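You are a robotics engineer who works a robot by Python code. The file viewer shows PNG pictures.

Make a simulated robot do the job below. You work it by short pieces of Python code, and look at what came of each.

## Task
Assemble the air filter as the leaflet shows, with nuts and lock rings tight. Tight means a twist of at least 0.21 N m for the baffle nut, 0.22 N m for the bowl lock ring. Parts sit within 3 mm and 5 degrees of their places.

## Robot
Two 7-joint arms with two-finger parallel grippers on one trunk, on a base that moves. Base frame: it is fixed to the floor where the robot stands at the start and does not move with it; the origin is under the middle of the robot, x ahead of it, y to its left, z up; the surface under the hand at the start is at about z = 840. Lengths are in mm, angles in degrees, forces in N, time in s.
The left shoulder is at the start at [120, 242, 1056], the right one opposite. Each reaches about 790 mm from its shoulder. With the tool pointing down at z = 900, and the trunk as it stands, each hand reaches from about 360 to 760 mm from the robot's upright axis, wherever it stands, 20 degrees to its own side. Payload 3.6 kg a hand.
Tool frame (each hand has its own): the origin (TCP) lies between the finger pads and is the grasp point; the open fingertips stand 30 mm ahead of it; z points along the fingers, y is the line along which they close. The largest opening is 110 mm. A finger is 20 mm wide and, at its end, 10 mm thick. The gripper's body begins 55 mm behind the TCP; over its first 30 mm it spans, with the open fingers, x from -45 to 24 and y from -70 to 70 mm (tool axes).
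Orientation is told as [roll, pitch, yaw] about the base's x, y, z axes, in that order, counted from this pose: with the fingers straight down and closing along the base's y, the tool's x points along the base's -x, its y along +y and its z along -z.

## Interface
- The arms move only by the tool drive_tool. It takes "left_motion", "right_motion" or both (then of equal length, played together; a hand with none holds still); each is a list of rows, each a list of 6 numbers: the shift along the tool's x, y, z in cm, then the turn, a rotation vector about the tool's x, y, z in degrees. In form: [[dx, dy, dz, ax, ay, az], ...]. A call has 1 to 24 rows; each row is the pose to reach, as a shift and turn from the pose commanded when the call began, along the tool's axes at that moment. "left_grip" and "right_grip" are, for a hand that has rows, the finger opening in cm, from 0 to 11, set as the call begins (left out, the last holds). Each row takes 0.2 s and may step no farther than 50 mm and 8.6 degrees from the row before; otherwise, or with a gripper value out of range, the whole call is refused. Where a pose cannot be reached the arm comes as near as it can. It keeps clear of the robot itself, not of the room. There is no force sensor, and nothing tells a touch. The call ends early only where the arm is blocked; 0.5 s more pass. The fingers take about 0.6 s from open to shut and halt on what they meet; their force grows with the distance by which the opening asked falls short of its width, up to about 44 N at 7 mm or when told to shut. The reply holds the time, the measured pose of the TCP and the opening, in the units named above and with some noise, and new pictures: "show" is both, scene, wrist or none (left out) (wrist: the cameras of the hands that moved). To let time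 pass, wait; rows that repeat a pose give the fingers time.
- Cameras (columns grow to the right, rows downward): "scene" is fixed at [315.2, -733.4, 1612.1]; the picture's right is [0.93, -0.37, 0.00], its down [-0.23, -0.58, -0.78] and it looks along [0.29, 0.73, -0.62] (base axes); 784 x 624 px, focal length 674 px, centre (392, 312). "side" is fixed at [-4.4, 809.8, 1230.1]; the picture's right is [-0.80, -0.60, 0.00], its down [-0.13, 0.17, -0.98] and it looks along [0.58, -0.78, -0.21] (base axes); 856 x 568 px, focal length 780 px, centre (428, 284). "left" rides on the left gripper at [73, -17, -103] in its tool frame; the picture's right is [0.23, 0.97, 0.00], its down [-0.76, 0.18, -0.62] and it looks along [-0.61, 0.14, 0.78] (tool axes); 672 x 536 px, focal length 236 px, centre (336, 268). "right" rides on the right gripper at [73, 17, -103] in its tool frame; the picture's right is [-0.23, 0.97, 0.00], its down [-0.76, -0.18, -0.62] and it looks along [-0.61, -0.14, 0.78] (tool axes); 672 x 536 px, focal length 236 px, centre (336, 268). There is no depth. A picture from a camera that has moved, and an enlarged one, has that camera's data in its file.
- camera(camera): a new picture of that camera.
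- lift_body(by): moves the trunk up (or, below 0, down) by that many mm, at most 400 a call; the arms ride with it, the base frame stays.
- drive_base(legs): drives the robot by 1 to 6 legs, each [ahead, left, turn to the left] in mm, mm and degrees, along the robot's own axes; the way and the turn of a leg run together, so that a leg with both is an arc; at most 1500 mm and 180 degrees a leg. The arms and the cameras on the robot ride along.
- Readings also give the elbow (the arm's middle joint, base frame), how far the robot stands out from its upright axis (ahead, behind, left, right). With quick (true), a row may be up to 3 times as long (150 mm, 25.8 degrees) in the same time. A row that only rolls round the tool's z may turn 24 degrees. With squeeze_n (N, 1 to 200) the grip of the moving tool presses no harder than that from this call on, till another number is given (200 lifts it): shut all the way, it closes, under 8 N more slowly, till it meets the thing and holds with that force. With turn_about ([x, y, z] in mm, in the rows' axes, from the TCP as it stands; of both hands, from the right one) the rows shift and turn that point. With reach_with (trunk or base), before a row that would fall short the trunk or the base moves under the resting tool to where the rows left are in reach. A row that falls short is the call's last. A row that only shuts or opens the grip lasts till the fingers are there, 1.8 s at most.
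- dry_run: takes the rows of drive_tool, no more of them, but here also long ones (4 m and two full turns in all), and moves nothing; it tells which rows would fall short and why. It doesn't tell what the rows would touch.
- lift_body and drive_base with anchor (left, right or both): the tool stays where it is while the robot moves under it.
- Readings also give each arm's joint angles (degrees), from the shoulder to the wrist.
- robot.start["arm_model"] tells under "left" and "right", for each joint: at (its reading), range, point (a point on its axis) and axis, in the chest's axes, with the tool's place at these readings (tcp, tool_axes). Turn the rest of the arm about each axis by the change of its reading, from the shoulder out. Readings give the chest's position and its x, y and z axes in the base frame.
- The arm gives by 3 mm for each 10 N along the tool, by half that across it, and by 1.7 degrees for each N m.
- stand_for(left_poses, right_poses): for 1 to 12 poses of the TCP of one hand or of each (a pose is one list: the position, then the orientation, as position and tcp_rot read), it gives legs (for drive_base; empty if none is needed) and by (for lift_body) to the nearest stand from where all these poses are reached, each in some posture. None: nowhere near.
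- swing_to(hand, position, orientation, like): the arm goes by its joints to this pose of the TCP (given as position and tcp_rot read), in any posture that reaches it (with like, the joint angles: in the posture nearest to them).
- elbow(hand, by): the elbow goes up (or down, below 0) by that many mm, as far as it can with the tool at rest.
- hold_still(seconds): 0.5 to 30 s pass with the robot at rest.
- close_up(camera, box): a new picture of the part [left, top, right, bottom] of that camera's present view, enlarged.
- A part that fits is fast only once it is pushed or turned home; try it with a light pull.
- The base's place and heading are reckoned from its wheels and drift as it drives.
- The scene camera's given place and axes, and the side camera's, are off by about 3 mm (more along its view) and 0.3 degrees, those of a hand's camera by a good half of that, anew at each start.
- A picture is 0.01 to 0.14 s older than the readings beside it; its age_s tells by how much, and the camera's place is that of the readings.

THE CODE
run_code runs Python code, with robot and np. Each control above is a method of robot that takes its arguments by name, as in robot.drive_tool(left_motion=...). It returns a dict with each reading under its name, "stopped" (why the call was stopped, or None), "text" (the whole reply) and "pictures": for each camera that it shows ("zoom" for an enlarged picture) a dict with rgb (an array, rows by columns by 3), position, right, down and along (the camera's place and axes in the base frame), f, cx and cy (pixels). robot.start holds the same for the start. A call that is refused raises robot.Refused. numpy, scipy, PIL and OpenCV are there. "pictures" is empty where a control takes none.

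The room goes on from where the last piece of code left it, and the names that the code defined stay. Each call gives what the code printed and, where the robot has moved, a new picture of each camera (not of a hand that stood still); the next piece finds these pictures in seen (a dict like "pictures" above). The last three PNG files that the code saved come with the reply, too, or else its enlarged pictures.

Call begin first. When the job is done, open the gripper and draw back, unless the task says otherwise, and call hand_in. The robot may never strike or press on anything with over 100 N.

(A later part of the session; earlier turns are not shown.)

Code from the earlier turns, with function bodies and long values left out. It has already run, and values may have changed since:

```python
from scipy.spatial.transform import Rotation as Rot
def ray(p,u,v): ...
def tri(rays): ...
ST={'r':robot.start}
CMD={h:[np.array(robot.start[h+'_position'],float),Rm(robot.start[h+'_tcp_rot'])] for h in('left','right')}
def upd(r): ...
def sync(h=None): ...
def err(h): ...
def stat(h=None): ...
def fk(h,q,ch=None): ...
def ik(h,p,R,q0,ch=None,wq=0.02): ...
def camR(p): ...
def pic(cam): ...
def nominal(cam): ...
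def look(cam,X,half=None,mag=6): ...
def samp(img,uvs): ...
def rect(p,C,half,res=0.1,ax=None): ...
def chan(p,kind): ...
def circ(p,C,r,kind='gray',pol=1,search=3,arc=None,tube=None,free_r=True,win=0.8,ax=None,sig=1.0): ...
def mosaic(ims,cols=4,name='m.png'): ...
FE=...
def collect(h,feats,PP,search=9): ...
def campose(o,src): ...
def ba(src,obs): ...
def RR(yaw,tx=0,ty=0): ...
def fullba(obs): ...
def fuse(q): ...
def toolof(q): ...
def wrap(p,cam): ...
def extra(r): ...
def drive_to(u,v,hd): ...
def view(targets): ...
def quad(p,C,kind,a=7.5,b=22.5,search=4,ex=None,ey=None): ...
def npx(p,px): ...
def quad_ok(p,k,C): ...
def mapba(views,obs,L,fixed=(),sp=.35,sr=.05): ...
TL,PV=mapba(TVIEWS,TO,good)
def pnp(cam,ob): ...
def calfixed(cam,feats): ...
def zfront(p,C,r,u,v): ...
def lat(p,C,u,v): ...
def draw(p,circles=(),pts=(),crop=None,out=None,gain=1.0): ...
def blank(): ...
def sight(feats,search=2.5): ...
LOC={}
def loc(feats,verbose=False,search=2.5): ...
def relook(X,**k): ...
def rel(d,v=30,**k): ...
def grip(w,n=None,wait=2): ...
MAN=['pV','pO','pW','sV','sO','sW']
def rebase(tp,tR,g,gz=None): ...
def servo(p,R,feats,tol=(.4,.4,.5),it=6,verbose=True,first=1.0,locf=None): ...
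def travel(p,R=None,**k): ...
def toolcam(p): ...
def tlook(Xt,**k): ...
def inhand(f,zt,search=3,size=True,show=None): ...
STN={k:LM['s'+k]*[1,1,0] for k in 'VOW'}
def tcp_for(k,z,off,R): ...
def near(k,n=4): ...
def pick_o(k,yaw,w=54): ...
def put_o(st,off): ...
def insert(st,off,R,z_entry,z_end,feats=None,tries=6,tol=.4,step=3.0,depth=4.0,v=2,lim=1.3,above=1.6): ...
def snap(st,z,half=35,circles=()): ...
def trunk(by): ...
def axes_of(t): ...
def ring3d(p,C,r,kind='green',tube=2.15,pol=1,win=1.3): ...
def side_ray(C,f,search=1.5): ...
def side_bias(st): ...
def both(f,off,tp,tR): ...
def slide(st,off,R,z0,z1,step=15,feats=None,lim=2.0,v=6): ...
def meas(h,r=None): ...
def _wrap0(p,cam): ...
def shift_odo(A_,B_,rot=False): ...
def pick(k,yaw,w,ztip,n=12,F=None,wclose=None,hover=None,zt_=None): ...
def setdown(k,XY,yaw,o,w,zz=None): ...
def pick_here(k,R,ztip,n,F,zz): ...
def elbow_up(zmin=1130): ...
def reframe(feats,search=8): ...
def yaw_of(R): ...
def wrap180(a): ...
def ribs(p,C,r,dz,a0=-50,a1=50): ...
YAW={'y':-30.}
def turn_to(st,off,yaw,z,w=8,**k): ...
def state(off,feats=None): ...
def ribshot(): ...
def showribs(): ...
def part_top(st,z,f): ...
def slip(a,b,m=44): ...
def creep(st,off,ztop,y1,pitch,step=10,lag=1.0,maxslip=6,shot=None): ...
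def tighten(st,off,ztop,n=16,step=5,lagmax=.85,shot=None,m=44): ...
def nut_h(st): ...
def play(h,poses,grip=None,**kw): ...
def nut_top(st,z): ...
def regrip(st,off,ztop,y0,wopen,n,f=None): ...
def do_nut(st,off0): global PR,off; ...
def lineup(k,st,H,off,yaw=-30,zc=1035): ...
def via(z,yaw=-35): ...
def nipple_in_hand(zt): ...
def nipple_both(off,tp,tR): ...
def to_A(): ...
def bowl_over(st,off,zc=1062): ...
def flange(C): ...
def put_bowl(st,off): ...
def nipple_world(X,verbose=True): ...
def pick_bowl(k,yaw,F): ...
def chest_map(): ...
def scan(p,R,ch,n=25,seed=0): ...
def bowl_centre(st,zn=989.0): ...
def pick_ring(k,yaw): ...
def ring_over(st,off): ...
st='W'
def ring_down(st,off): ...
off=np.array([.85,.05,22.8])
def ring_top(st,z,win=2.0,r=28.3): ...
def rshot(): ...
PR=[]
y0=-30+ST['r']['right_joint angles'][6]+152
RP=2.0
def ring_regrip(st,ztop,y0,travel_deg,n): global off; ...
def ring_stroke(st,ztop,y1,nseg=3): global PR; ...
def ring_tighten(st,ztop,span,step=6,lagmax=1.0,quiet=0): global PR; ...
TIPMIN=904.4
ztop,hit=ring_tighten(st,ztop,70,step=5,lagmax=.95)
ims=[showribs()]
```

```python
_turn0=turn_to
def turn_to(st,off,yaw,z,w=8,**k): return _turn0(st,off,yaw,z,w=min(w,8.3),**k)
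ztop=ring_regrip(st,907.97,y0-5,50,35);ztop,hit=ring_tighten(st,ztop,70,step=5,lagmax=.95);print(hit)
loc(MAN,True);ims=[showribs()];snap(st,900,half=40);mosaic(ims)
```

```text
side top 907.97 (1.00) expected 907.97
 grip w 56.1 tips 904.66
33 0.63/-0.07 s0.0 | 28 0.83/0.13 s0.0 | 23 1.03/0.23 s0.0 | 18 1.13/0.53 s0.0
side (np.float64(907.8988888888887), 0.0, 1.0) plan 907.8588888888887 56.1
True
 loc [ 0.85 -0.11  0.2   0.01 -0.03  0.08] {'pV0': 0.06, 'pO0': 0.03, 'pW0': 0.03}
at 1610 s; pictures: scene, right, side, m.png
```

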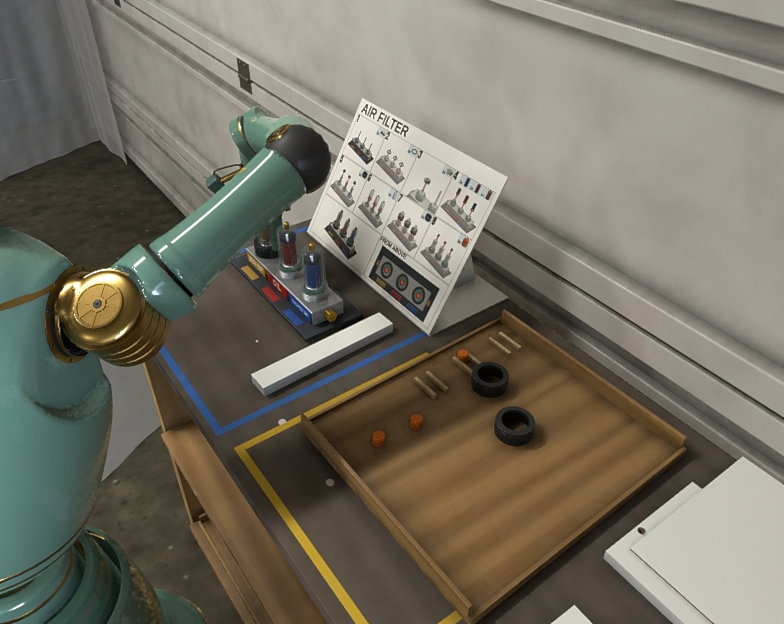

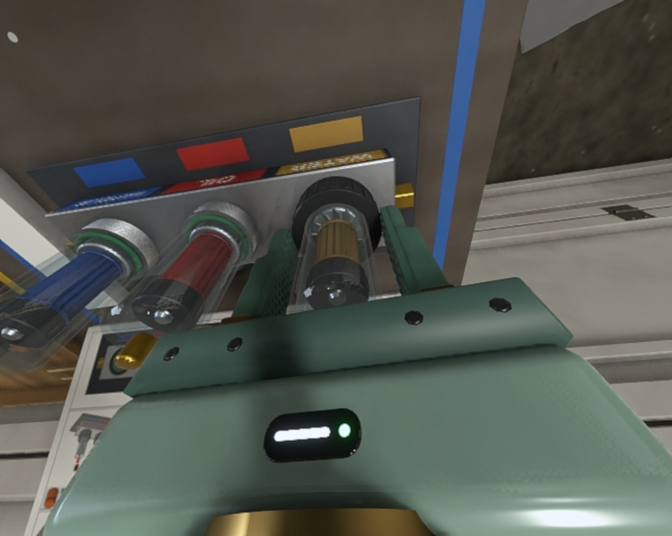

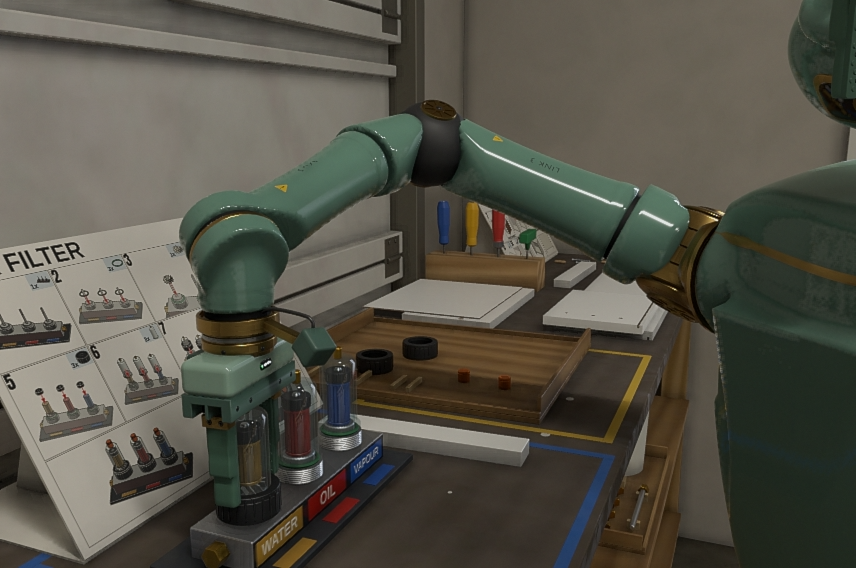

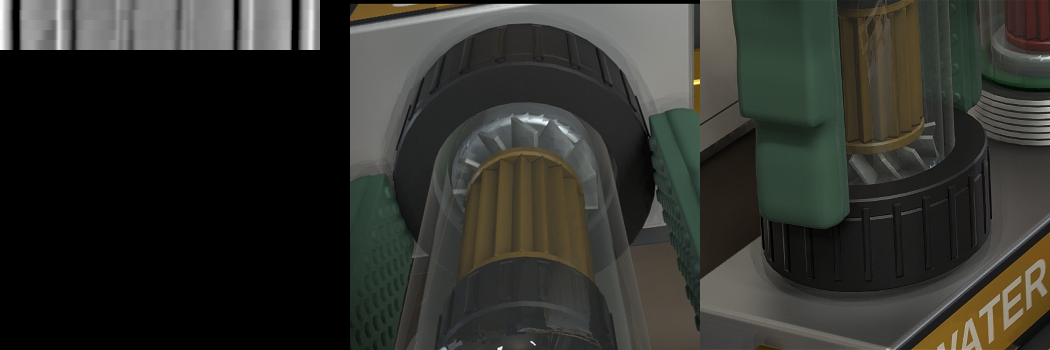

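```python
def leave(st):
    grip(68,wait=3);rel([0,0,6],v=3);turn_to(st,np.array([0,0,30.]),-30,913);travel([*CMD['right'][0][:2],1045],v=20)
leave('W');via(1045);travel([660,-80,1010],RR(-55))
ims=[];off=pick_ring('ring2',-60);stat('right')
st='O';R,o2=ring_over(st,off);assert np.linalg.norm(o2-off)<1.5
off=o2+[.15,-.1,-.1];top=ring_down(st,off);print('side',ring_top(st,914))
loc(MAN);snap(st,905,half=40);mosaic(ims)
```

```text
elbow 1172.4 -> 1249.9 []
 ring at [ 0.1  -0.04  0.  ] 20.614171408539335 0.7888888888888889
 servo 1 [ 0.61 -0.39 -0.77] [-0.09  0.15  0.03] n 1
 servo 2 [ 0.54 -0.35 -0.07] [-0.17  0.01  0.03] n 1
w 56.5 part in tool [-0.71  0.41 22.49]
 inhand [-0.78 -0.06 22.49] r 20.73 n 0.81 by size [ 0.05  0.12 21.1 ]
 inhand [-0.78 -0.06 22.49] r 20.73 n 0.81 by size [ 0.05  0.12 21.09]
right [741.4, -171.1, 1000.5] [-0.1, 0.1, -59.9] w 56.5 q [47.2, 120.7, -59.2, 65.0, -88.1, 99.5, -141.1] err [0.8  0.08 0.2 ] [-0.02  0.04 -0.01]
 servo 1 [-0.64  0.44 -0.31] [ 0.29 -0.05  0.03] n 12
 both [-0.72  0.14 22.02] [0.22 0.22] n 0.8 0.5222222222222223
 3d (array([-0.27,  0.02, 21.38, -0.03, -0.02]), np.float64(0.7444444444444445))
 servo 1 [-0.14 -0.47  0.13] [-0.18  0.02  0.01] n 13
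  z 995.0 [-0.81  0.36  0.56]
  z 986.0 [-0.36 -0.06  0.24]
 servo 3 [-0.   -0.21  0.6 ] [ 0.18 -0.1  -0.3 ] n 13
  z 981.1 [-0.16 -0.4  -0.13]
  z 978.6 [ 0.07 -0.74 -0.43]
  z 976.1 [-0.05 -0.85 -0.82]
  z 973.6 [-0.57 -0.58 -0.73]
  z 972.0 [-1.03 -0.   -1.46]
  z 958.0 [-0.72 -0.42 -0.5 ]
  z 944.0 [-0.27  0.16 -0.2 ]
  z 931.0 [-0.2  -0.27 -0.44]
 servo 4 [-0.13 -0.25 -0.29] [ 0.06 -0.07  0.02] n 9
928.0 [0.4  0.19 0.05] top 928.05 [0.16 0.04]
926.0 [-0.3   0.43  0.28] top 926.28 [-0.54  0.27]
924.0 [ 0.01  0.87 -0.39] top 923.61 [-0.23  0.71]
922.0 [-0.21  0.16 -0.03] top 921.97 [-0.23  0.14]
920.0 [-0.18 -0.19 -0.42] top 919.58 [-0.19 -0.2 ]
918.0 [ 0.01 -0.38  0.19] top 918.19 [ 0.03 -0.39]
916.0 [ 0.15 -0.73  0.46] top 916.46 [ 0.15 -0.73]
914.0 [-0.09 -0.02 -0.19] top 913.81 [-0.08 -0.03]
912.0 [-0.09  0.01  1.86] top 913.86 [-0.06 -0.02]
side (np.float64(913.92), 0.0, 0.95)
at 1677 s; pictures: scene, right, side, m.png
```

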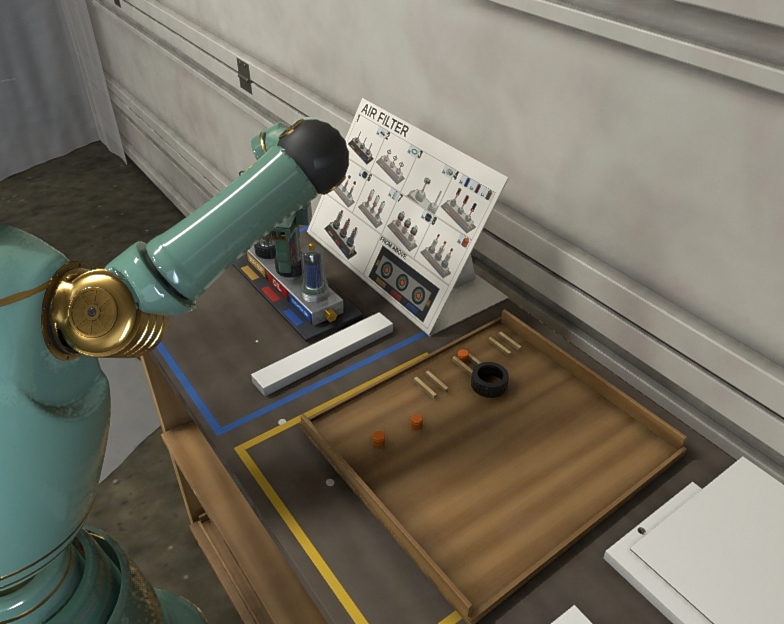

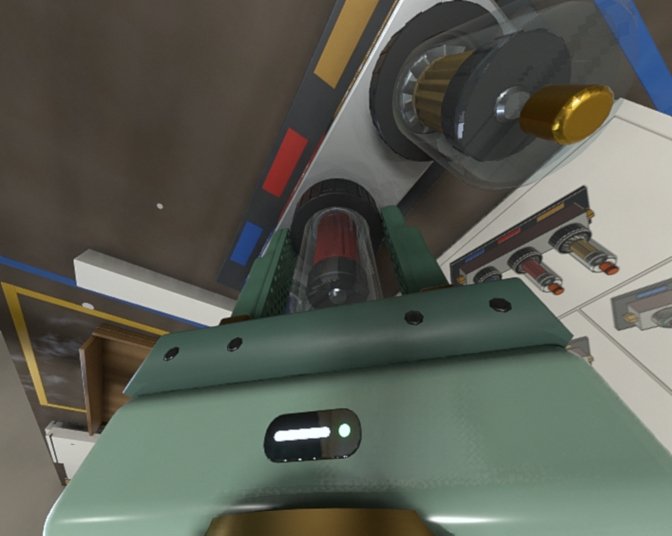

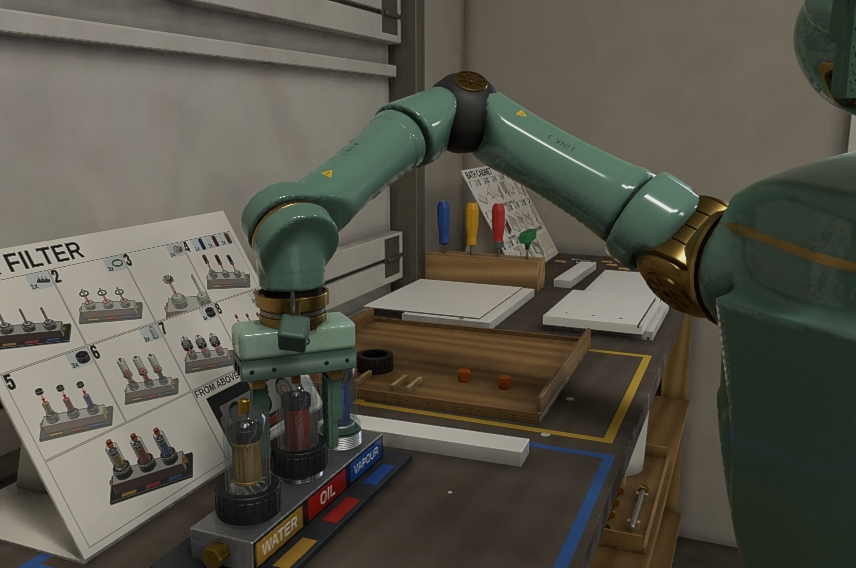

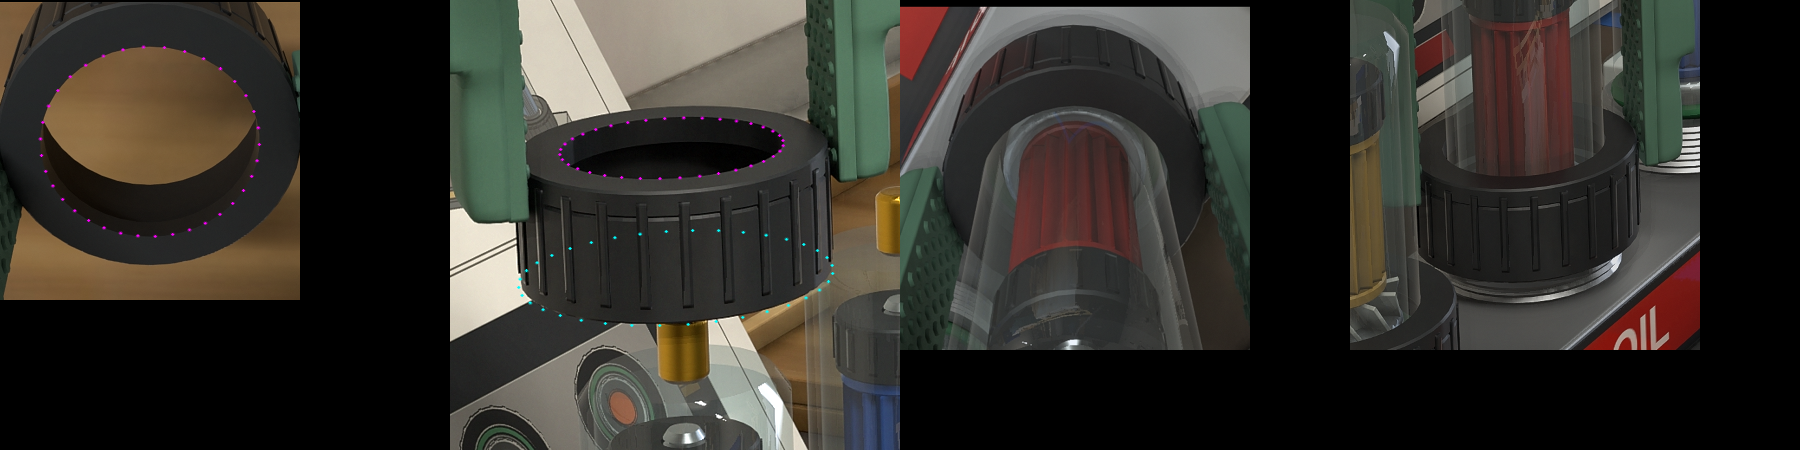

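```python
def screw_ring(st,top):
    global TIPMIN,PR
    y0=-30+ST['r']['right_joint angles'][6]+152;y1=y0-305;print(y0,y1)
    zmin=904.3+30-off[2];d=min(-30-y1,(top-zmin-.2)/RP*360);print('first stroke',d)
    turn_to(st,off,-30-d/3,max(zmin,top-1.6));turn_to(st,off,-30-d,max(zmin,top-RP*d/360-1));ztop=top-RP*d/360
    h=ring_top(st,ztop);print('side',h,'plan',ztop);assert abs(h[0]-ztop)<.4
    TIPMIN=904.7
    while ztop>908.45:
        d=min(305,(ztop-908.3)/RP*360);ztop=ring_regrip(st,ztop,y0,d,20);d=min(305,max(8,(ztop-908.3)/RP*360));ztop=ring_stroke(st,ztop,y0-d,2)
    TIPMIN=904.4
    for k in range(3):
        ztop=ring_regrip(st,ztop,y0,70,35);ztop,hit=ring_tighten(st,ztop,110,step=5,lagmax=.95)
        if hit: break
    return hit
print(screw_ring(st,913.92))
loc(MAN,True);ims=[showribs()];snap(st,900,half=40);mosaic(ims)
```

```text
43.099999999999994 -261.9
first stroke 231.89999999999998
side (np.float64(912.6716666666666), 0.0, 1.0) plan 912.6316666666667
 side top 912.67 (1.00) expected 912.63
 grip w 57.4 tips 906.63
  yaw -109 lag -0.47 slip -0.25 side 911.78 (1.00) plan 911.82 57.4
  yaw -261 lag -0.27 slip -0.25 side 910.98 (0.93) plan 910.98 57.4
 side top 910.98 (0.93) expected 910.98
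 grip w 56.4 tips 906.55
  yaw -109 lag -0.47 slip 0.00 side 910.05 (0.68) plan 910.13 56.4
  yaw -261 lag -0.27 slip 0.25 side 909.28 (0.88) plan 909.28 56.4
 side top 909.28 (0.85) expected 909.28
 grip w 55.8 tips 905.49
  yaw -45 lag -0.22 slip 0.00 side 908.79 (0.97) plan 908.79 55.9
  yaw -133 lag 0.03 slip 0.00 side 908.24 (0.78) plan 908.30 55.8
 side top 908.22 (0.75) expected 908.30
 grip w 55.8 tips 904.35
38 0.03/0.03 s0.0 | 33 0.23/0.23 s0.0 | 28 -0.07/-0.07 s0.0 | 23 0.13/0.03 s0.0 | 18 0.03/-0.07 s0.0 | 13 0.23/0.23 s0.0 | 8 0.43/0.43 s0.0 | 3 0.43/0.43 s0.0 | -1 0.03/-0.07 s0.0 | -6 0.53/0.43 s0.0 | -11 0.43/0.33 s0.0 | -16 0.23/-0.17 s0.0 | -21 0.23/0.13 s0.0 | -26 0.63/0.33 s0.0 | -31 0.53/0.13 s0.0 | -36 0.73/0.23 s0.0 | -41 0.53/0.33 s0.0 | -46 0.93/0.33 s0.0 | -51 1.03/0.33 s0.0 | -56 1.23/0.83 s0.0
side (np.float64(907.8644444444434), 0.0, 1.0) plan 907.6644444444433 55.8
True
 loc [ 0.38  0.93 -0.2   0.03 -0.02 -0.01] {'pO0': 0.03}
at 1785 s; pictures: scene, right, side, m.png
```

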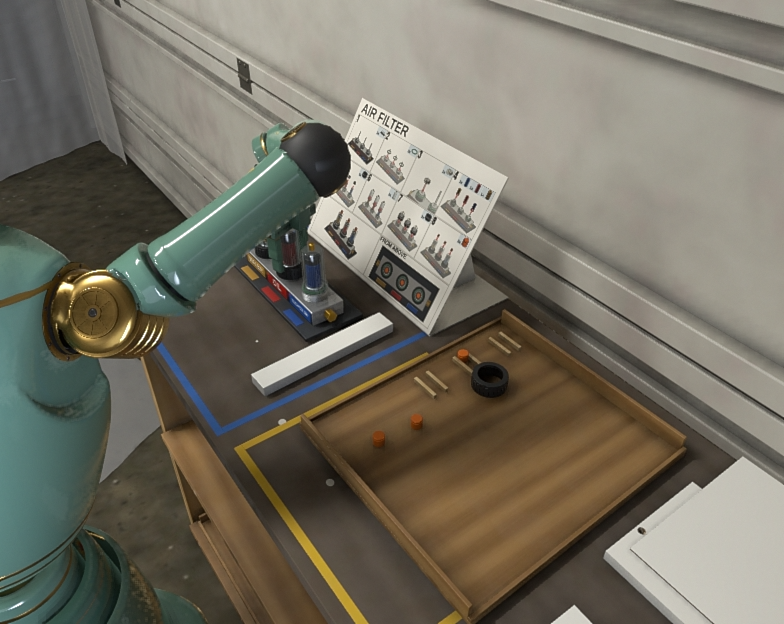

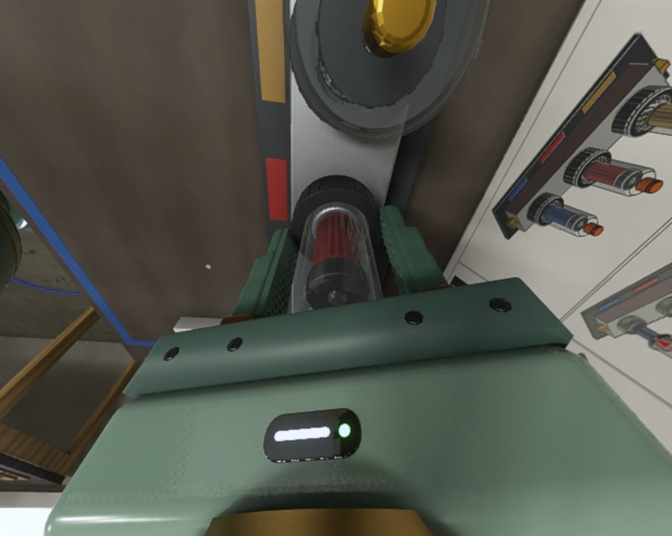

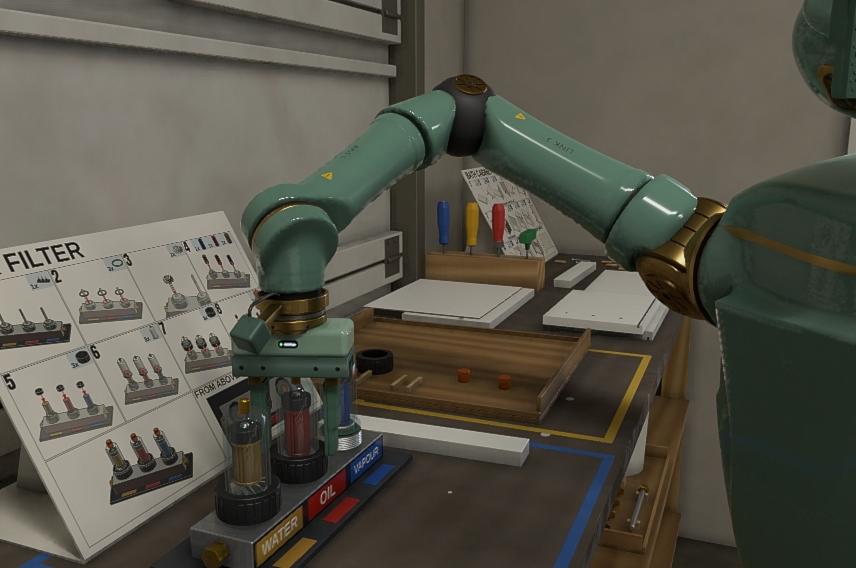

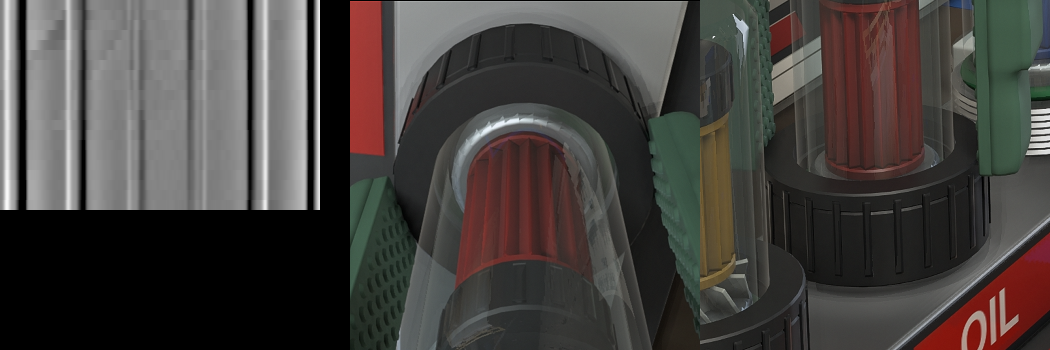

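```python
leave('O');via(1045);travel([680,-40,1010],RR(-50))
ims=[];off=pick_ring('ring1',-55);stat('right')
st='V';R,o2=ring_over(st,off);assert np.linalg.norm(o2-off)<1.5
off=o2+[.15,-.1,-.1];top=ring_down(st,off);h=ring_top(st,914);print('side',h)
loc(MAN);ims=[];snap(st,905,half=40);mosaic(ims)
```

```text
elbow 1213.8 -> 1251.0 []
 ring at [0.05 0.05 0.  ] 20.622553276351532 0.7888888888888889
 servo 1 [ 0.17 -0.47  0.56] [-0.04 -0.09 -0.01] n 3
 servo 3 [-0.48 -0.28 -0.55] [ 0.05 -0.15 -0.02] n 3
w 56.1 part in tool [-0.48 -0.05 22.75]
 inhand [-0.11 -0.1  22.75] r 20.64 n 0.83 by size [ 0.4   0.02 21.88]
 inhand [-0.11 -0.1  22.75] r 20.64 n 0.83 by size [ 0.4   0.02 21.88]
right [749.9, -74.0, 1000.6] [0.4, -0.1, -55.0] w 56.1 q [36.9, 116.8, -41.8, 70.9, -91.9, 100.1, -131.5] err [-0.78 -1.12  0.24] [ 0.03 -0.08 -0.03]
 servo 1 [ 0.35 -0.13 -0.07] [ 0.29 -0.03 -0.19] n 8
 both [ 0.04  0.04 22.22] [0.07 0.07] n 0.7666666666666667 0.43333333333333335
 3d (array([ 0.28,  0.04, 21.82,  0.01,  0.33]), np.float64(0.7444444444444445))
 servo 2 [-0.22 -0.5  -0.75] [-0.08  0.1  -0.21] n 8
  z 995.0 [-0.44 -0.15 -0.08]
  z 986.0 [ 0.02 -0.52 -1.23]
 servo 2 [ 0.14 -0.03 -0.27] [-0.05 -0.07 -0.21] n 9
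  z 981.1 [-0.38 -0.7   1.  ]
  z 978.6 [-0.03 -1.4   0.74]
  z 976.1 [-0.51 -0.59  0.23]
  z 973.6 [-0.13 -0.3   0.91]
  z 972.0 [-0.15 -0.9   1.05]
  z 958.0 [-0.64 -0.33  1.29]
  z 944.0 [-0.23 -0.74  0.81]
  z 931.0 [-0.64 -0.44  0.53]
 servo 1 [-0.36 -0.01  0.26] [ 0.01 -0.03 -0.2 ] n 5
928.0 [ 0.36 -0.56  0.13] top 928.13 [ 0.61 -0.8 ]
926.0 [ 0.39  0.04 -0.34] top 925.66 [ 0.65 -0.18]
924.0 [-0.61  0.02  0.16] top 924.16 [-0.35 -0.22]
922.0 [0.33 0.4  0.77] top 922.77 [0.34 0.39]
920.0 [ 0.42 -0.14  0.01] top 920.01 [ 0.4  -0.14]
918.0 [ 0.59 -0.24 -0.04] top 917.96 [ 0.57 -0.25]
916.0 [ 0.43 -0.66  0.29] top 916.29 [ 0.37 -0.64]
914.0 [ 0.12 -0.2   0.31] top 914.31 [ 0.06 -0.19]
912.0 [ 0.1  -0.16  2.29] top 914.30 [ 0.06 -0.17]
side (np.float64(913.92), 0.0, 0.975)
at 1845 s; pictures: scene, right, side, m.png
```

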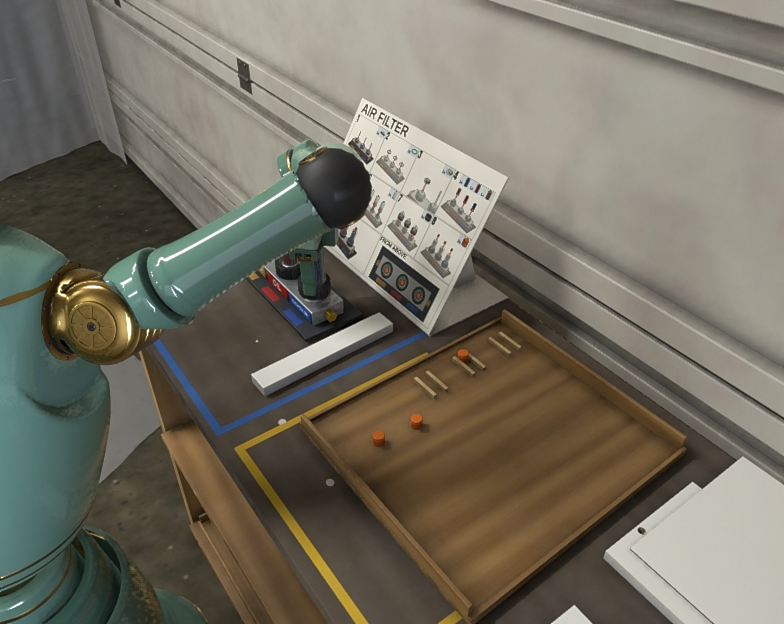

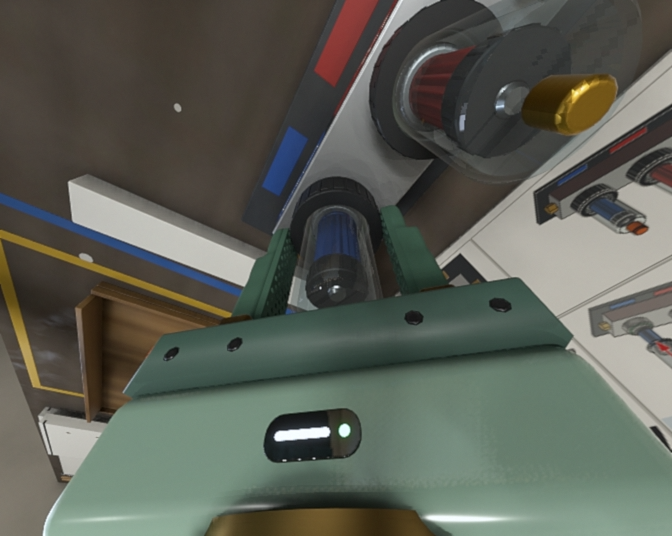

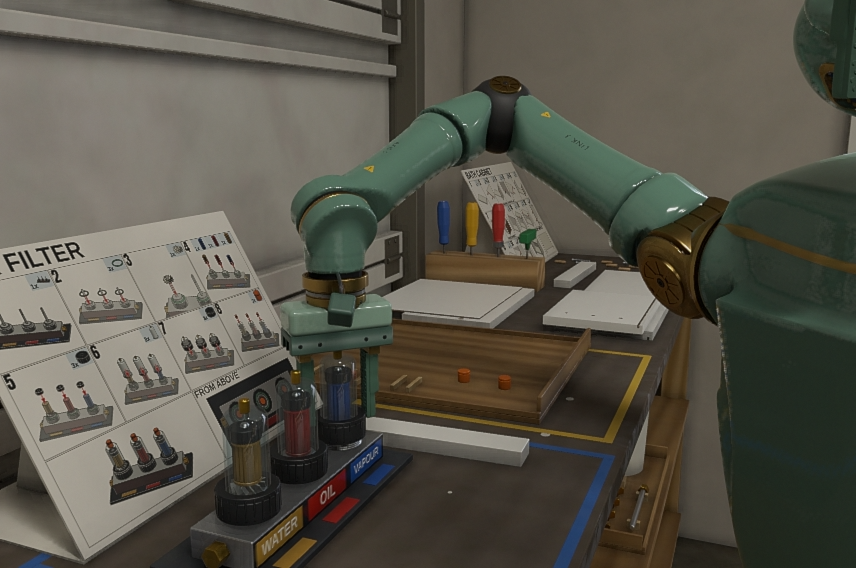

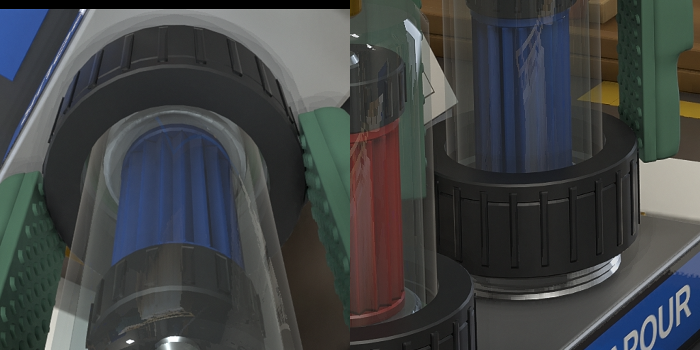

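```python
off[2]+=.3
print(screw_ring(st,913.92))
loc(MAN,True);ims=[showribs()];snap(st,900,half=40);mosaic(ims)
```

```text
37.599999999999994 -267.4
first stroke 237.39999999999998
side (np.float64(912.6011111111111), 0.0, 0.75) plan 912.6011111111111
 side top 912.60 (0.72) expected 912.60
 grip w 55.2 tips 907.17
  yaw -114 lag -0.07 slip 0.00 side 911.71 (0.97) plan 911.75 55.0
  yaw -267 lag -0.27 slip 0.25 side 910.95 (0.93) plan 910.91 55.0
 side top 910.91 (0.90) expected 910.91
 grip w 55.5 tips 906.73
  yaw -114 lag 0.03 slip -0.25 side 910.02 (0.72) plan 910.06 55.2
  yaw -267 lag 0.03 slip -0.25 side 909.25 (1.00) plan 909.21 55.3
 side top 909.25 (1.00) expected 909.21
 grip w 56.1 tips 905.11
  yaw -48 lag -0.17 slip -0.25 side 908.78 (1.00) plan 908.78 56.1
  yaw -133 lag -0.07 slip -0.25 side 908.30 (0.97) plan 908.30 56.1
 side top 908.30 (1.00) expected 908.30
 grip w 55.0 tips 905.17
32 0.33/0.33 s0.0 | 27 0.33/0.23 s0.0 | 22 0.33/0.23 s0.0 | 17 0.33/0.13 s0.0 | 12 0.23/0.23 s0.0 | 7 0.33/0.23 s0.0 | 2 0.43/0.03 s0.0 | -2 0.33/0.23 s0.0 | -7 0.13/0.03 s0.0 | -12 0.23/0.13 s0.0 | -17 0.43/0.33 s0.0 | -22 0.43/0.13 s0.0 | -27 0.73/0.53 s0.0 | -32 0.63/0.33 s0.0 | -37 0.53/0.23 s0.0 | -42 0.73/0.23 s0.0 | -47 0.83/0.43 s0.0 | -52 1.03/0.63 s0.0 | -57 1.43/0.73 s0.0
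side (np.float64(907.8522222222213), 0.0, 0.925) plan 907.7722222222212 55.0
True
 loc [ 0.47  0.9   0.36  0.01 -0.02  0.  ] {'pV0': 0.03}
at 1957 s; pictures: scene, right, side, m.png
```

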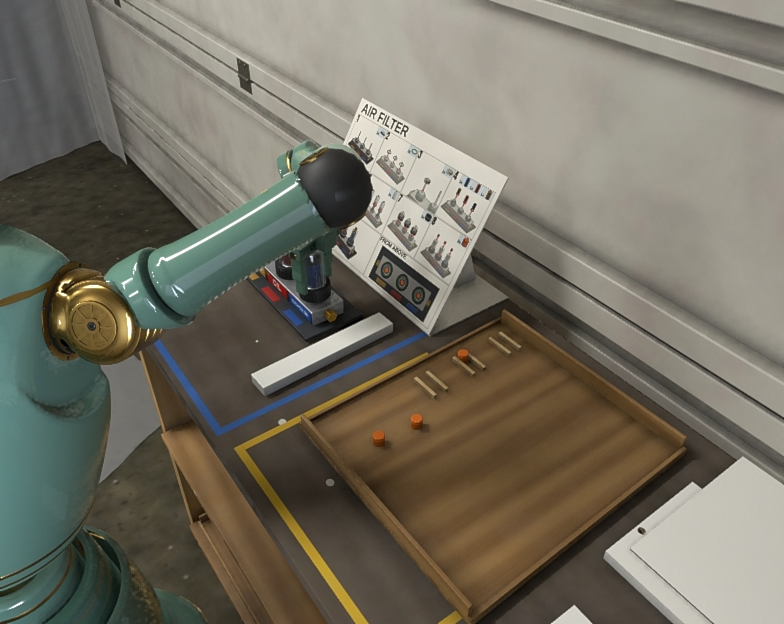

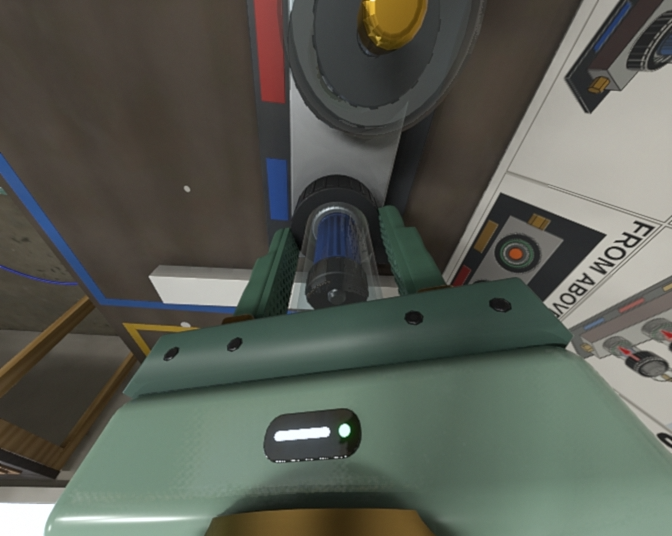

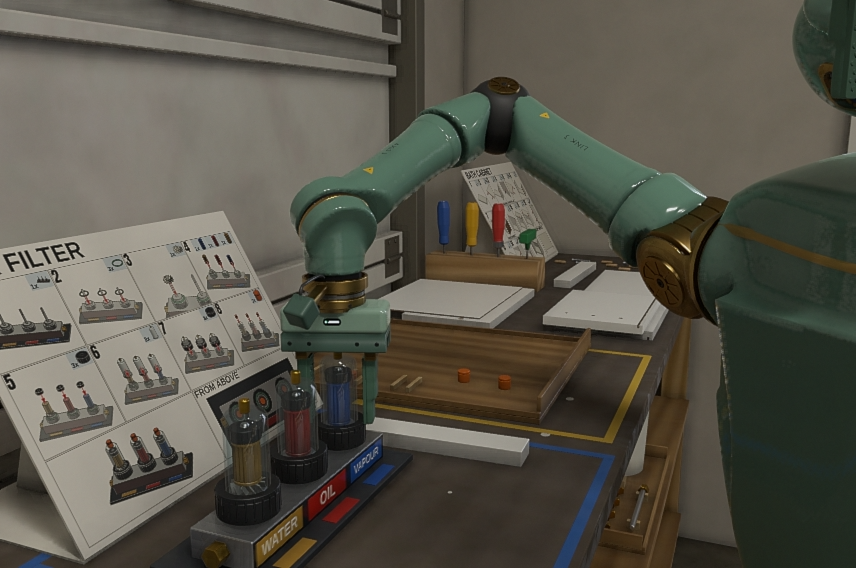

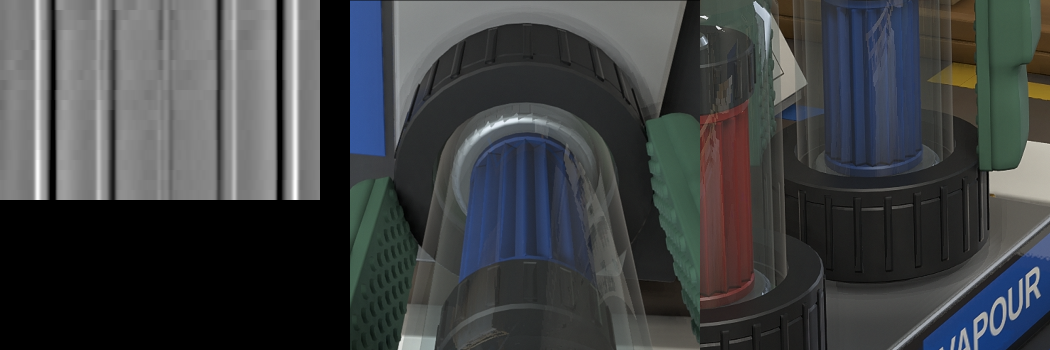

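```python
leave('V')
def nipple_pos(st):
    rs=[]
    for yaw in(25,-60,-150):
        travel(STN[st]+[0,0,1035],RR(yaw));loc(MAN);X=STN[st]+[0,0,989.];p=relook(X-[0,0,6],half=16);az=np.degrees(np.arctan2(*(p['position']-X)[[1,0]]))
        a=circ(p,X-[0,0,12.1],4.65,kind='warm',pol=-1,search=2.5,arc=[(az-85,az+85)],free_r=False,win=.6);print(st,yaw,a['C']-X,a['n'],LOC['n'])
        if LOC['n']>=4: rs.append(ray(p,*a['px']))
    travel(STN[st]+[0,0,1035],RR(-30));Xn,e=tri(rs);print(st,Xn+[0,0,12.1]-STN[st],np.round(e,2));return Xn+[0,0,12.1]-STN[st]
NP={k:nipple_pos(k) for k in 'VOW'}
via(1045);travel([600,-40,1000],RR(-55))
def pick_cap(k,yaw,ztip):
    X=TL[k];travel([X[0],X[1],930],RR(yaw),grip=32);loc([]);p=relook(X,half=20);c=circ(p,X,search=3,**FE[k]);print(' cap at',c['C']-X,c['r'],c['n'])
    if c['n']>.6: TL[k]=c['C']
    o=pick(k,yaw,32,ztip,n=30,zt_=930,F=[k]);f0=inhand(FE[k],o[2],size=False,show=ims);travel([*CMD['right'][0][:2],1000]);return f0
ims=[];off=pick_cap('cap3',-60,852.5);stat('right');mosaic(ims)
```

```text
V 25 [  0.28  -0.63 -12.1 ] 1.0 13
V -60 [  0.11  -0.71 -12.1 ] 1.0 8
V -150 [  0.38  -0.6  -12.1 ] 1.0 2
V [  0.12  -0.63 989.25] [0.05 0.05]
O 25 [ -0.57  -0.03 -12.1 ] 1.0 12
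O -60 [ -0.5   -0.04 -12.1 ] 1.0 12
O -150 [ -0.44   0.05 -12.1 ] 1.0 2
O [ -0.53  -0.04 988.97] [0.03 0.03]
W 25 [ -0.35  -0.64 -12.1 ] 1.0 13
W -60 [ -0.37  -0.56 -12.1 ] 1.0 9
W -150 [ -0.11  -0.67 -12.1 ] 1.0 2
W [ -0.34  -0.62 988.9 ] [0.03 0.03]
elbow 1095.0 -> 1094.9 ['right hand out of reach, approached as far as the arm can: row 1']
LOW ELBOW [334.8, -294.6, 1025.0]
 cap at [-0.6   1.06  0.  ] 8.895732397599794 0.9666666666666667
LOW ELBOW [334.3, -292.3, 1029.3]
LOW ELBOW [329.9, -293.6, 1016.6]
LOW ELBOW [324.3, -290.9, 1013.7]
 servo 1 [-0.23 -0.74  0.55] [ 0.04  0.24 -0.03] n 1
LOW ELBOW [323.2, -291.6, 1005.0]
LOW ELBOW [323.2, -291.6, 1005.0]
LOW ELBOW [322.6, -292.0, 1003.4]
LOW ELBOW [322.4, -289.2, 998.5]
 servo 3 [ 0.05 -0.34 -0.05] [ 0.15  0.16 -0.03] n 1
LOW ELBOW [323.0, -290.4, 999.8]
w 16.9 part in tool [-1.23 -0.26 18.1 ]
LOW ELBOW [327.3, -293.3, 1003.3]
 inhand [ 0.13 -0.04 18.1 ] r 8.87 n 0.51 by size [ 0.69  0.09 17.19]
right [543.8, -117.8, 997.9] [-0.1, -0.2, -59.8] w 16.9 q [-67.1, 45.2, 106.0, 123.6, -143.2, 148.0, -131.4] err [-0.27  0.19 -0.84] [-0.03  0.03  0.  ]
at 2025 s; pictures: scene, right, side, m.png
```

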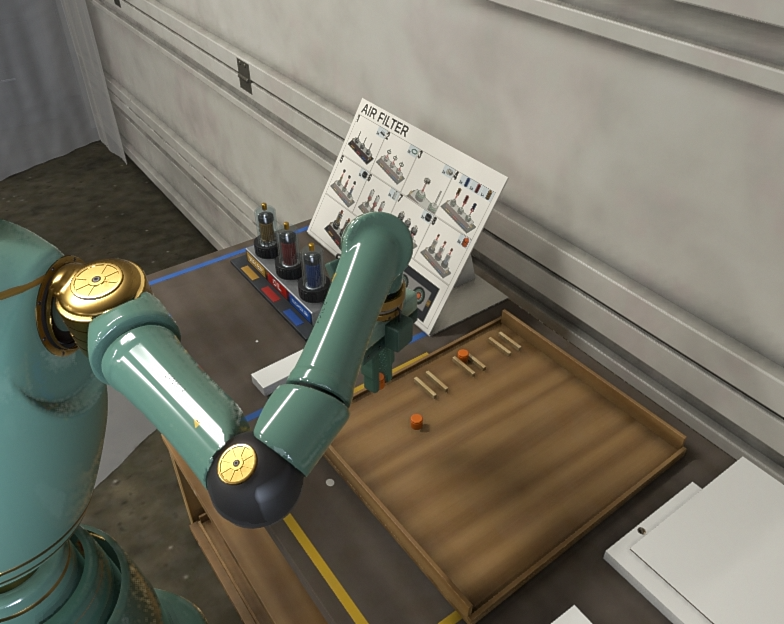

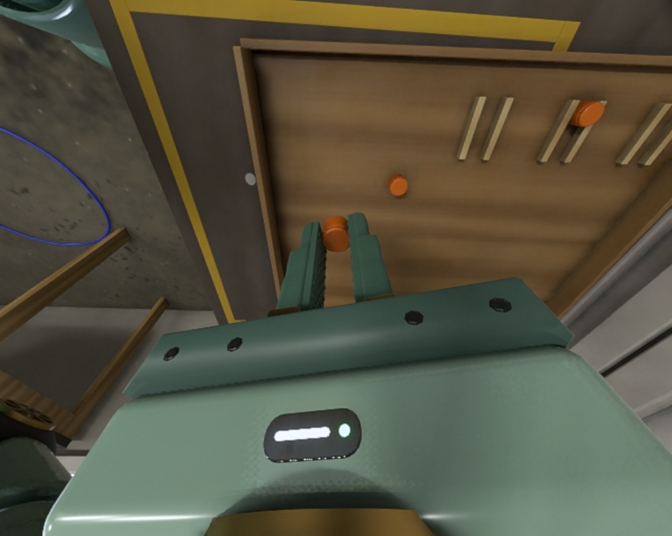

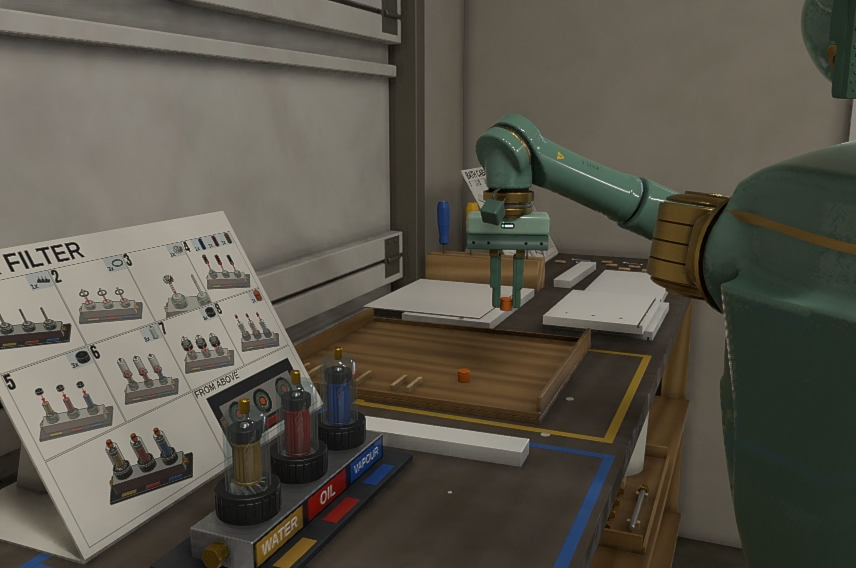

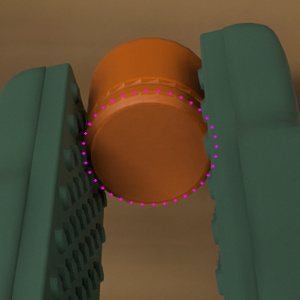

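```python
import inspect
stat('right')
print(off, NP, STN)
blank()
```

```text
right [543.8, -117.8, 997.9] [-0.1, -0.2, -59.8] w 16.9 q [-67.1, 45.2, 106.0, 123.6, -143.2, 148.0, -131.4] err [-0.27  0.19 -0.84] [-0.03  0.03  0.  ]
[ 0.13 -0.04 18.1 ] {'V': array([  0.12,  -0.63, 989.25]), 'O': array([ -0.53,  -0.04, 988.97]), 'W': array([ -0.34,  -0.62, 988.9 ])} {'V': array([555.22, 221.3 ,   0.  ]), 'O': array([534.46, 303.43,   0.  ]), 'W': array([513.67, 385.66,   0.  ])}
at 2025 s; pictures: m.png
```

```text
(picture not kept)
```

```python
try:
    travel([590,-100,1000],RR(-50));stat('right')
    travel([600,-20,1005],RR(-45));stat('right')
    travel([570,100,1010],RR(-40));stat('right')
    print(ST['r']['right_elbow'])
    elbow_up(1220);stat('right');print(ST['r']['right_elbow'])
except Exception as e:
    print('EXC',e);upd(robot.hold_still(seconds=.5));sync('right');stat('right')
blank()
```

```text
right [585.8, -98.8, 1000.9] [0.0, -0.4, -50.0] w 16.9 q [-67.1, 53.6, 104.6, 115.4, -145.7, 147.6, -141.2] err [-0.58  0.53  0.36] [-0.12 -0.1  -0.07]
right [597.1, -22.6, 1005.0] [0.2, 0.3, -45.0] w 16.9 q [-64.5, 65.7, 101.6, 115.3, -143.6, 146.7, -132.8] err [ 0.02 -1.    0.  ] [ 0.14  0.03 -0.07]
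right [567.2, 102.9, 1010.1] [-0.1, 0.1, -39.8] w 16.9 q [-57.3, 84.5, 92.2, 118.2, -136.0, 141.4, -111.2] err [0.21 1.23 0.04] [-0.    0.06  0.01]
[511.4, -161.0, 1101.2]
elbow 1101.2 -> 1102.6 ['right hand out of reach, approached as far as the arm can: row 1']
right [567.5, 102.6, 1010.3] [-0.1, 0.1, -39.8] w 16.9 q [-58.0, 84.4, 91.9, 118.3, -135.4, 140.1, -110.4] err [0.2  0.37 0.1 ] [-0.    0.02  0.01]
[506.5, -166.3, 1102.6]
at 2029 s; pictures: scene, right, side, m.png
```

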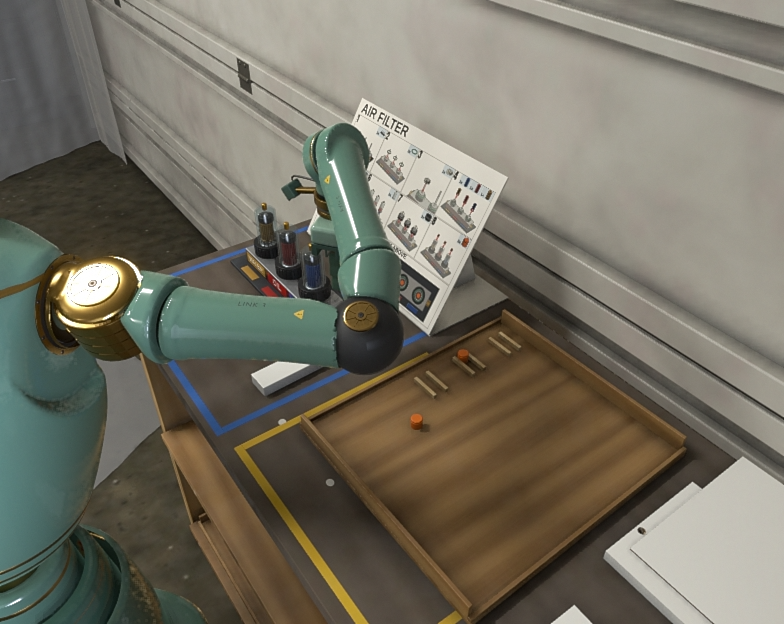

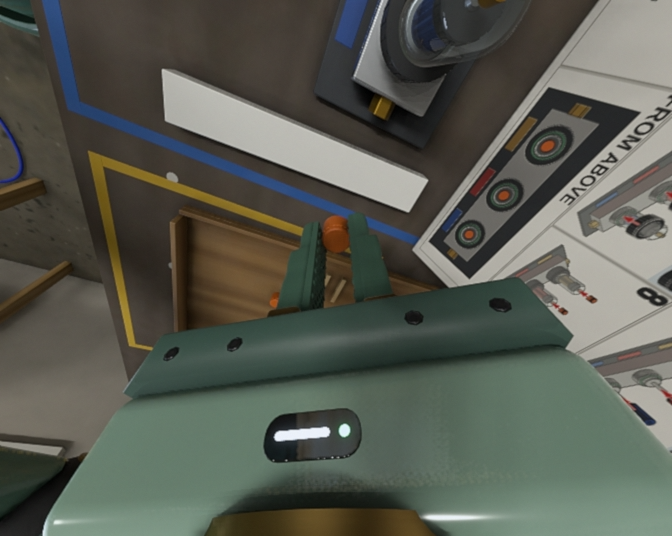

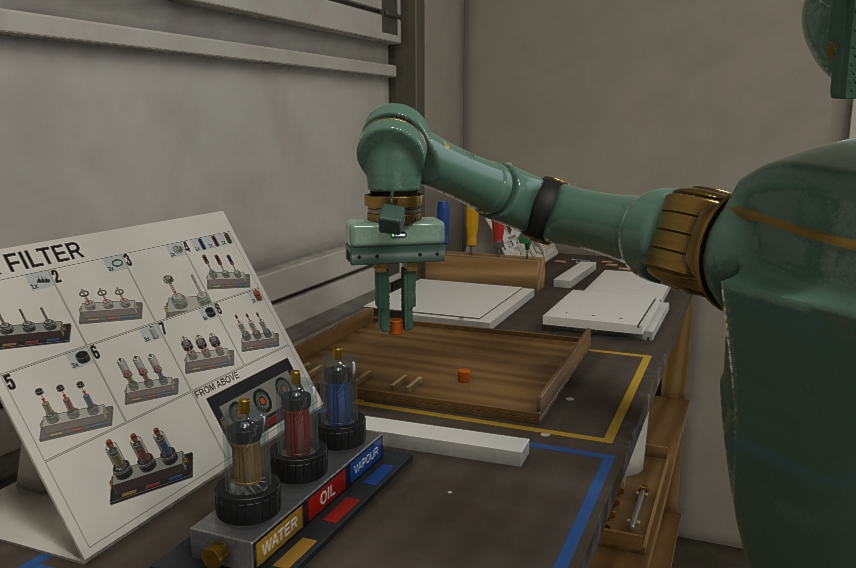

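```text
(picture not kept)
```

```python
am=robot.start['arm_model']['right']
print([ (np.round(j['range'],0).tolist()) for j in (am['joints'] if 'joints' in am else [])] or am.keys())
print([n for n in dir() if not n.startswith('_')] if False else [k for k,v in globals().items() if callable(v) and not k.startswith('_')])
print(ST['r']['text'])
blank()
```

```text
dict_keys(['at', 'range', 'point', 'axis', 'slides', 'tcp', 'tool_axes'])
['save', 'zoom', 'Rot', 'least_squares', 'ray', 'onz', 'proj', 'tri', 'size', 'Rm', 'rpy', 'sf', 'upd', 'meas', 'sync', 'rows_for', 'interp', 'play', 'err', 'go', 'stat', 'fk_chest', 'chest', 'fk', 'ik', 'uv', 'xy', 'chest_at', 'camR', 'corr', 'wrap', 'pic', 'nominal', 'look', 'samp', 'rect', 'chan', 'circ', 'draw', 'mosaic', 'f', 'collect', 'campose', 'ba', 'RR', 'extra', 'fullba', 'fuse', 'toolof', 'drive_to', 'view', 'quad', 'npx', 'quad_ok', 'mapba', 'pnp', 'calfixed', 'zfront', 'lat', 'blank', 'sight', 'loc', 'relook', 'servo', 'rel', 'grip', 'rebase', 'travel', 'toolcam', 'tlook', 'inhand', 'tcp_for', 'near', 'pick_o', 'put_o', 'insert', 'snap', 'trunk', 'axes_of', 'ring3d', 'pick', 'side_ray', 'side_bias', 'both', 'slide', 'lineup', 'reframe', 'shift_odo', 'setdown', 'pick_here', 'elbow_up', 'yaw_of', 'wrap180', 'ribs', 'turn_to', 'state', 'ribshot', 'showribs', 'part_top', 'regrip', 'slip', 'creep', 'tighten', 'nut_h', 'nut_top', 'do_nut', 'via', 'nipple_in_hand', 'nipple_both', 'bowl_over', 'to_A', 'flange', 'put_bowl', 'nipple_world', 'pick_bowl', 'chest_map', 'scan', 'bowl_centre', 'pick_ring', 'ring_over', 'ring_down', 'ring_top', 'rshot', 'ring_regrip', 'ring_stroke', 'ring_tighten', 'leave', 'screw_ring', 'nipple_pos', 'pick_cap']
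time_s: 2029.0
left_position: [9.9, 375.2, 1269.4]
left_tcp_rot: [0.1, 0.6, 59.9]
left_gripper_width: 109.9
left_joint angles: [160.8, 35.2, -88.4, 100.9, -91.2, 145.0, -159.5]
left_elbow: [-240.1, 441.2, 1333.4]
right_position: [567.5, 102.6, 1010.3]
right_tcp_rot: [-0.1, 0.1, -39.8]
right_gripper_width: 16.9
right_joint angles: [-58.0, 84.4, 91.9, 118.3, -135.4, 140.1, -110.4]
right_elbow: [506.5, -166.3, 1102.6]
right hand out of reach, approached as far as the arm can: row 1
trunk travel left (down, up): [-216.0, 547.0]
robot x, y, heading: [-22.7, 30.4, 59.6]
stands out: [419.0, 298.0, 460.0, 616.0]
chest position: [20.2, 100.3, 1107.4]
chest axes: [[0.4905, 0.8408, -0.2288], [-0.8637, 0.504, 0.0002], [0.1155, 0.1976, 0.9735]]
at 2029 s; pictures: m.png
```

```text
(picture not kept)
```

```python
print(np.round(am['range']).tolist())
blank()
```

```text
[[-66.0, 170.0], [-23.0, 147.0], [-147.0, 147.0], [2.0, 144.0], [-164.0, 164.0], [-164.0, 164.0], [-172.0, 172.0]]
at 2029 s; pictures: m.png
```

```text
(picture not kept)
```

```python
ch=chest_map()
q=np.array(ST['r']['right_joint angles']);print(fk('right',q,ch)[0],CMD['right'][0])
def nulltrace(p,R,q0,ch,n=14,step=6):
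    out={}
    for sg in (1,-1):
        q=q0.copy();prev=None
        for i in range(n):
            J=np.zeros((6,7));p0,R0,_=fk('right',q,ch)
            for j in range(7):
                dq=q.copy();dq[j]+=.01;p1,R1,_=fk('right',dq,ch);J[:,j]=np.r_[p1-p0,3*Rot.from_matrix(R1@R0.T).as_rotvec(degrees=True)]/.01
            v=np.linalg.svd(J)[2][-1]
            if prev is None: v=v*np.sign(v[0])*sg
            elif v@prev<0: v=-v
            prev=v;q,e=ik('right',p,R,q+v*step*2,ch,wq=.002)
            print(sg,np.round(q),'el',np.round(fk('right',q,ch)[2][3]),'e %.1f'%e)
            if e>1 or (np.minimum(q-np.array(am['range'])[:,0],np.array(am['range'])[:,1]-q).min()<2.2): break
nulltrace(*fk('right',q,ch)[:2],q,ch)
blank()
```

```text
[ 568.87  101.81 1011.  ] [ 570.62  102.41 1010.2 ]
1 [ -49.   84.   84.  118. -137.  142. -112.] el [ 512. -163. 1099.] e 0.0
1 [ -41.   84.   76.  118. -139.  144. -113.] el [ 512. -162. 1095.] e 0.0
1 [ -32.   84.   68.  118. -141.  146. -114.] el [ 513. -160. 1091.] e 0.0
1 [ -24.   84.   61.  118. -144.  148. -116.] el [ 514. -158. 1086.] e 0.0
1 [ -16.   83.   53.  118. -147.  151. -119.] el [ 515. -156. 1081.] e 0.0
1 [  -8.   82.   47.  118. -151.  155. -122.] el [ 516. -153. 1075.] e 0.0
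1 [  -2.   81.   41.  118. -155.  160. -126.] el [ 517. -150. 1068.] e 0.0
1 [   1.   81.   39.  118. -158.  162. -128.] el [ 517. -149. 1066.] e 0.0
-1 [ -64.   84.   97.  118. -134.  139. -110.] el [ 510. -165. 1106.] e 0.0
at 2029 s; pictures: m.png
```

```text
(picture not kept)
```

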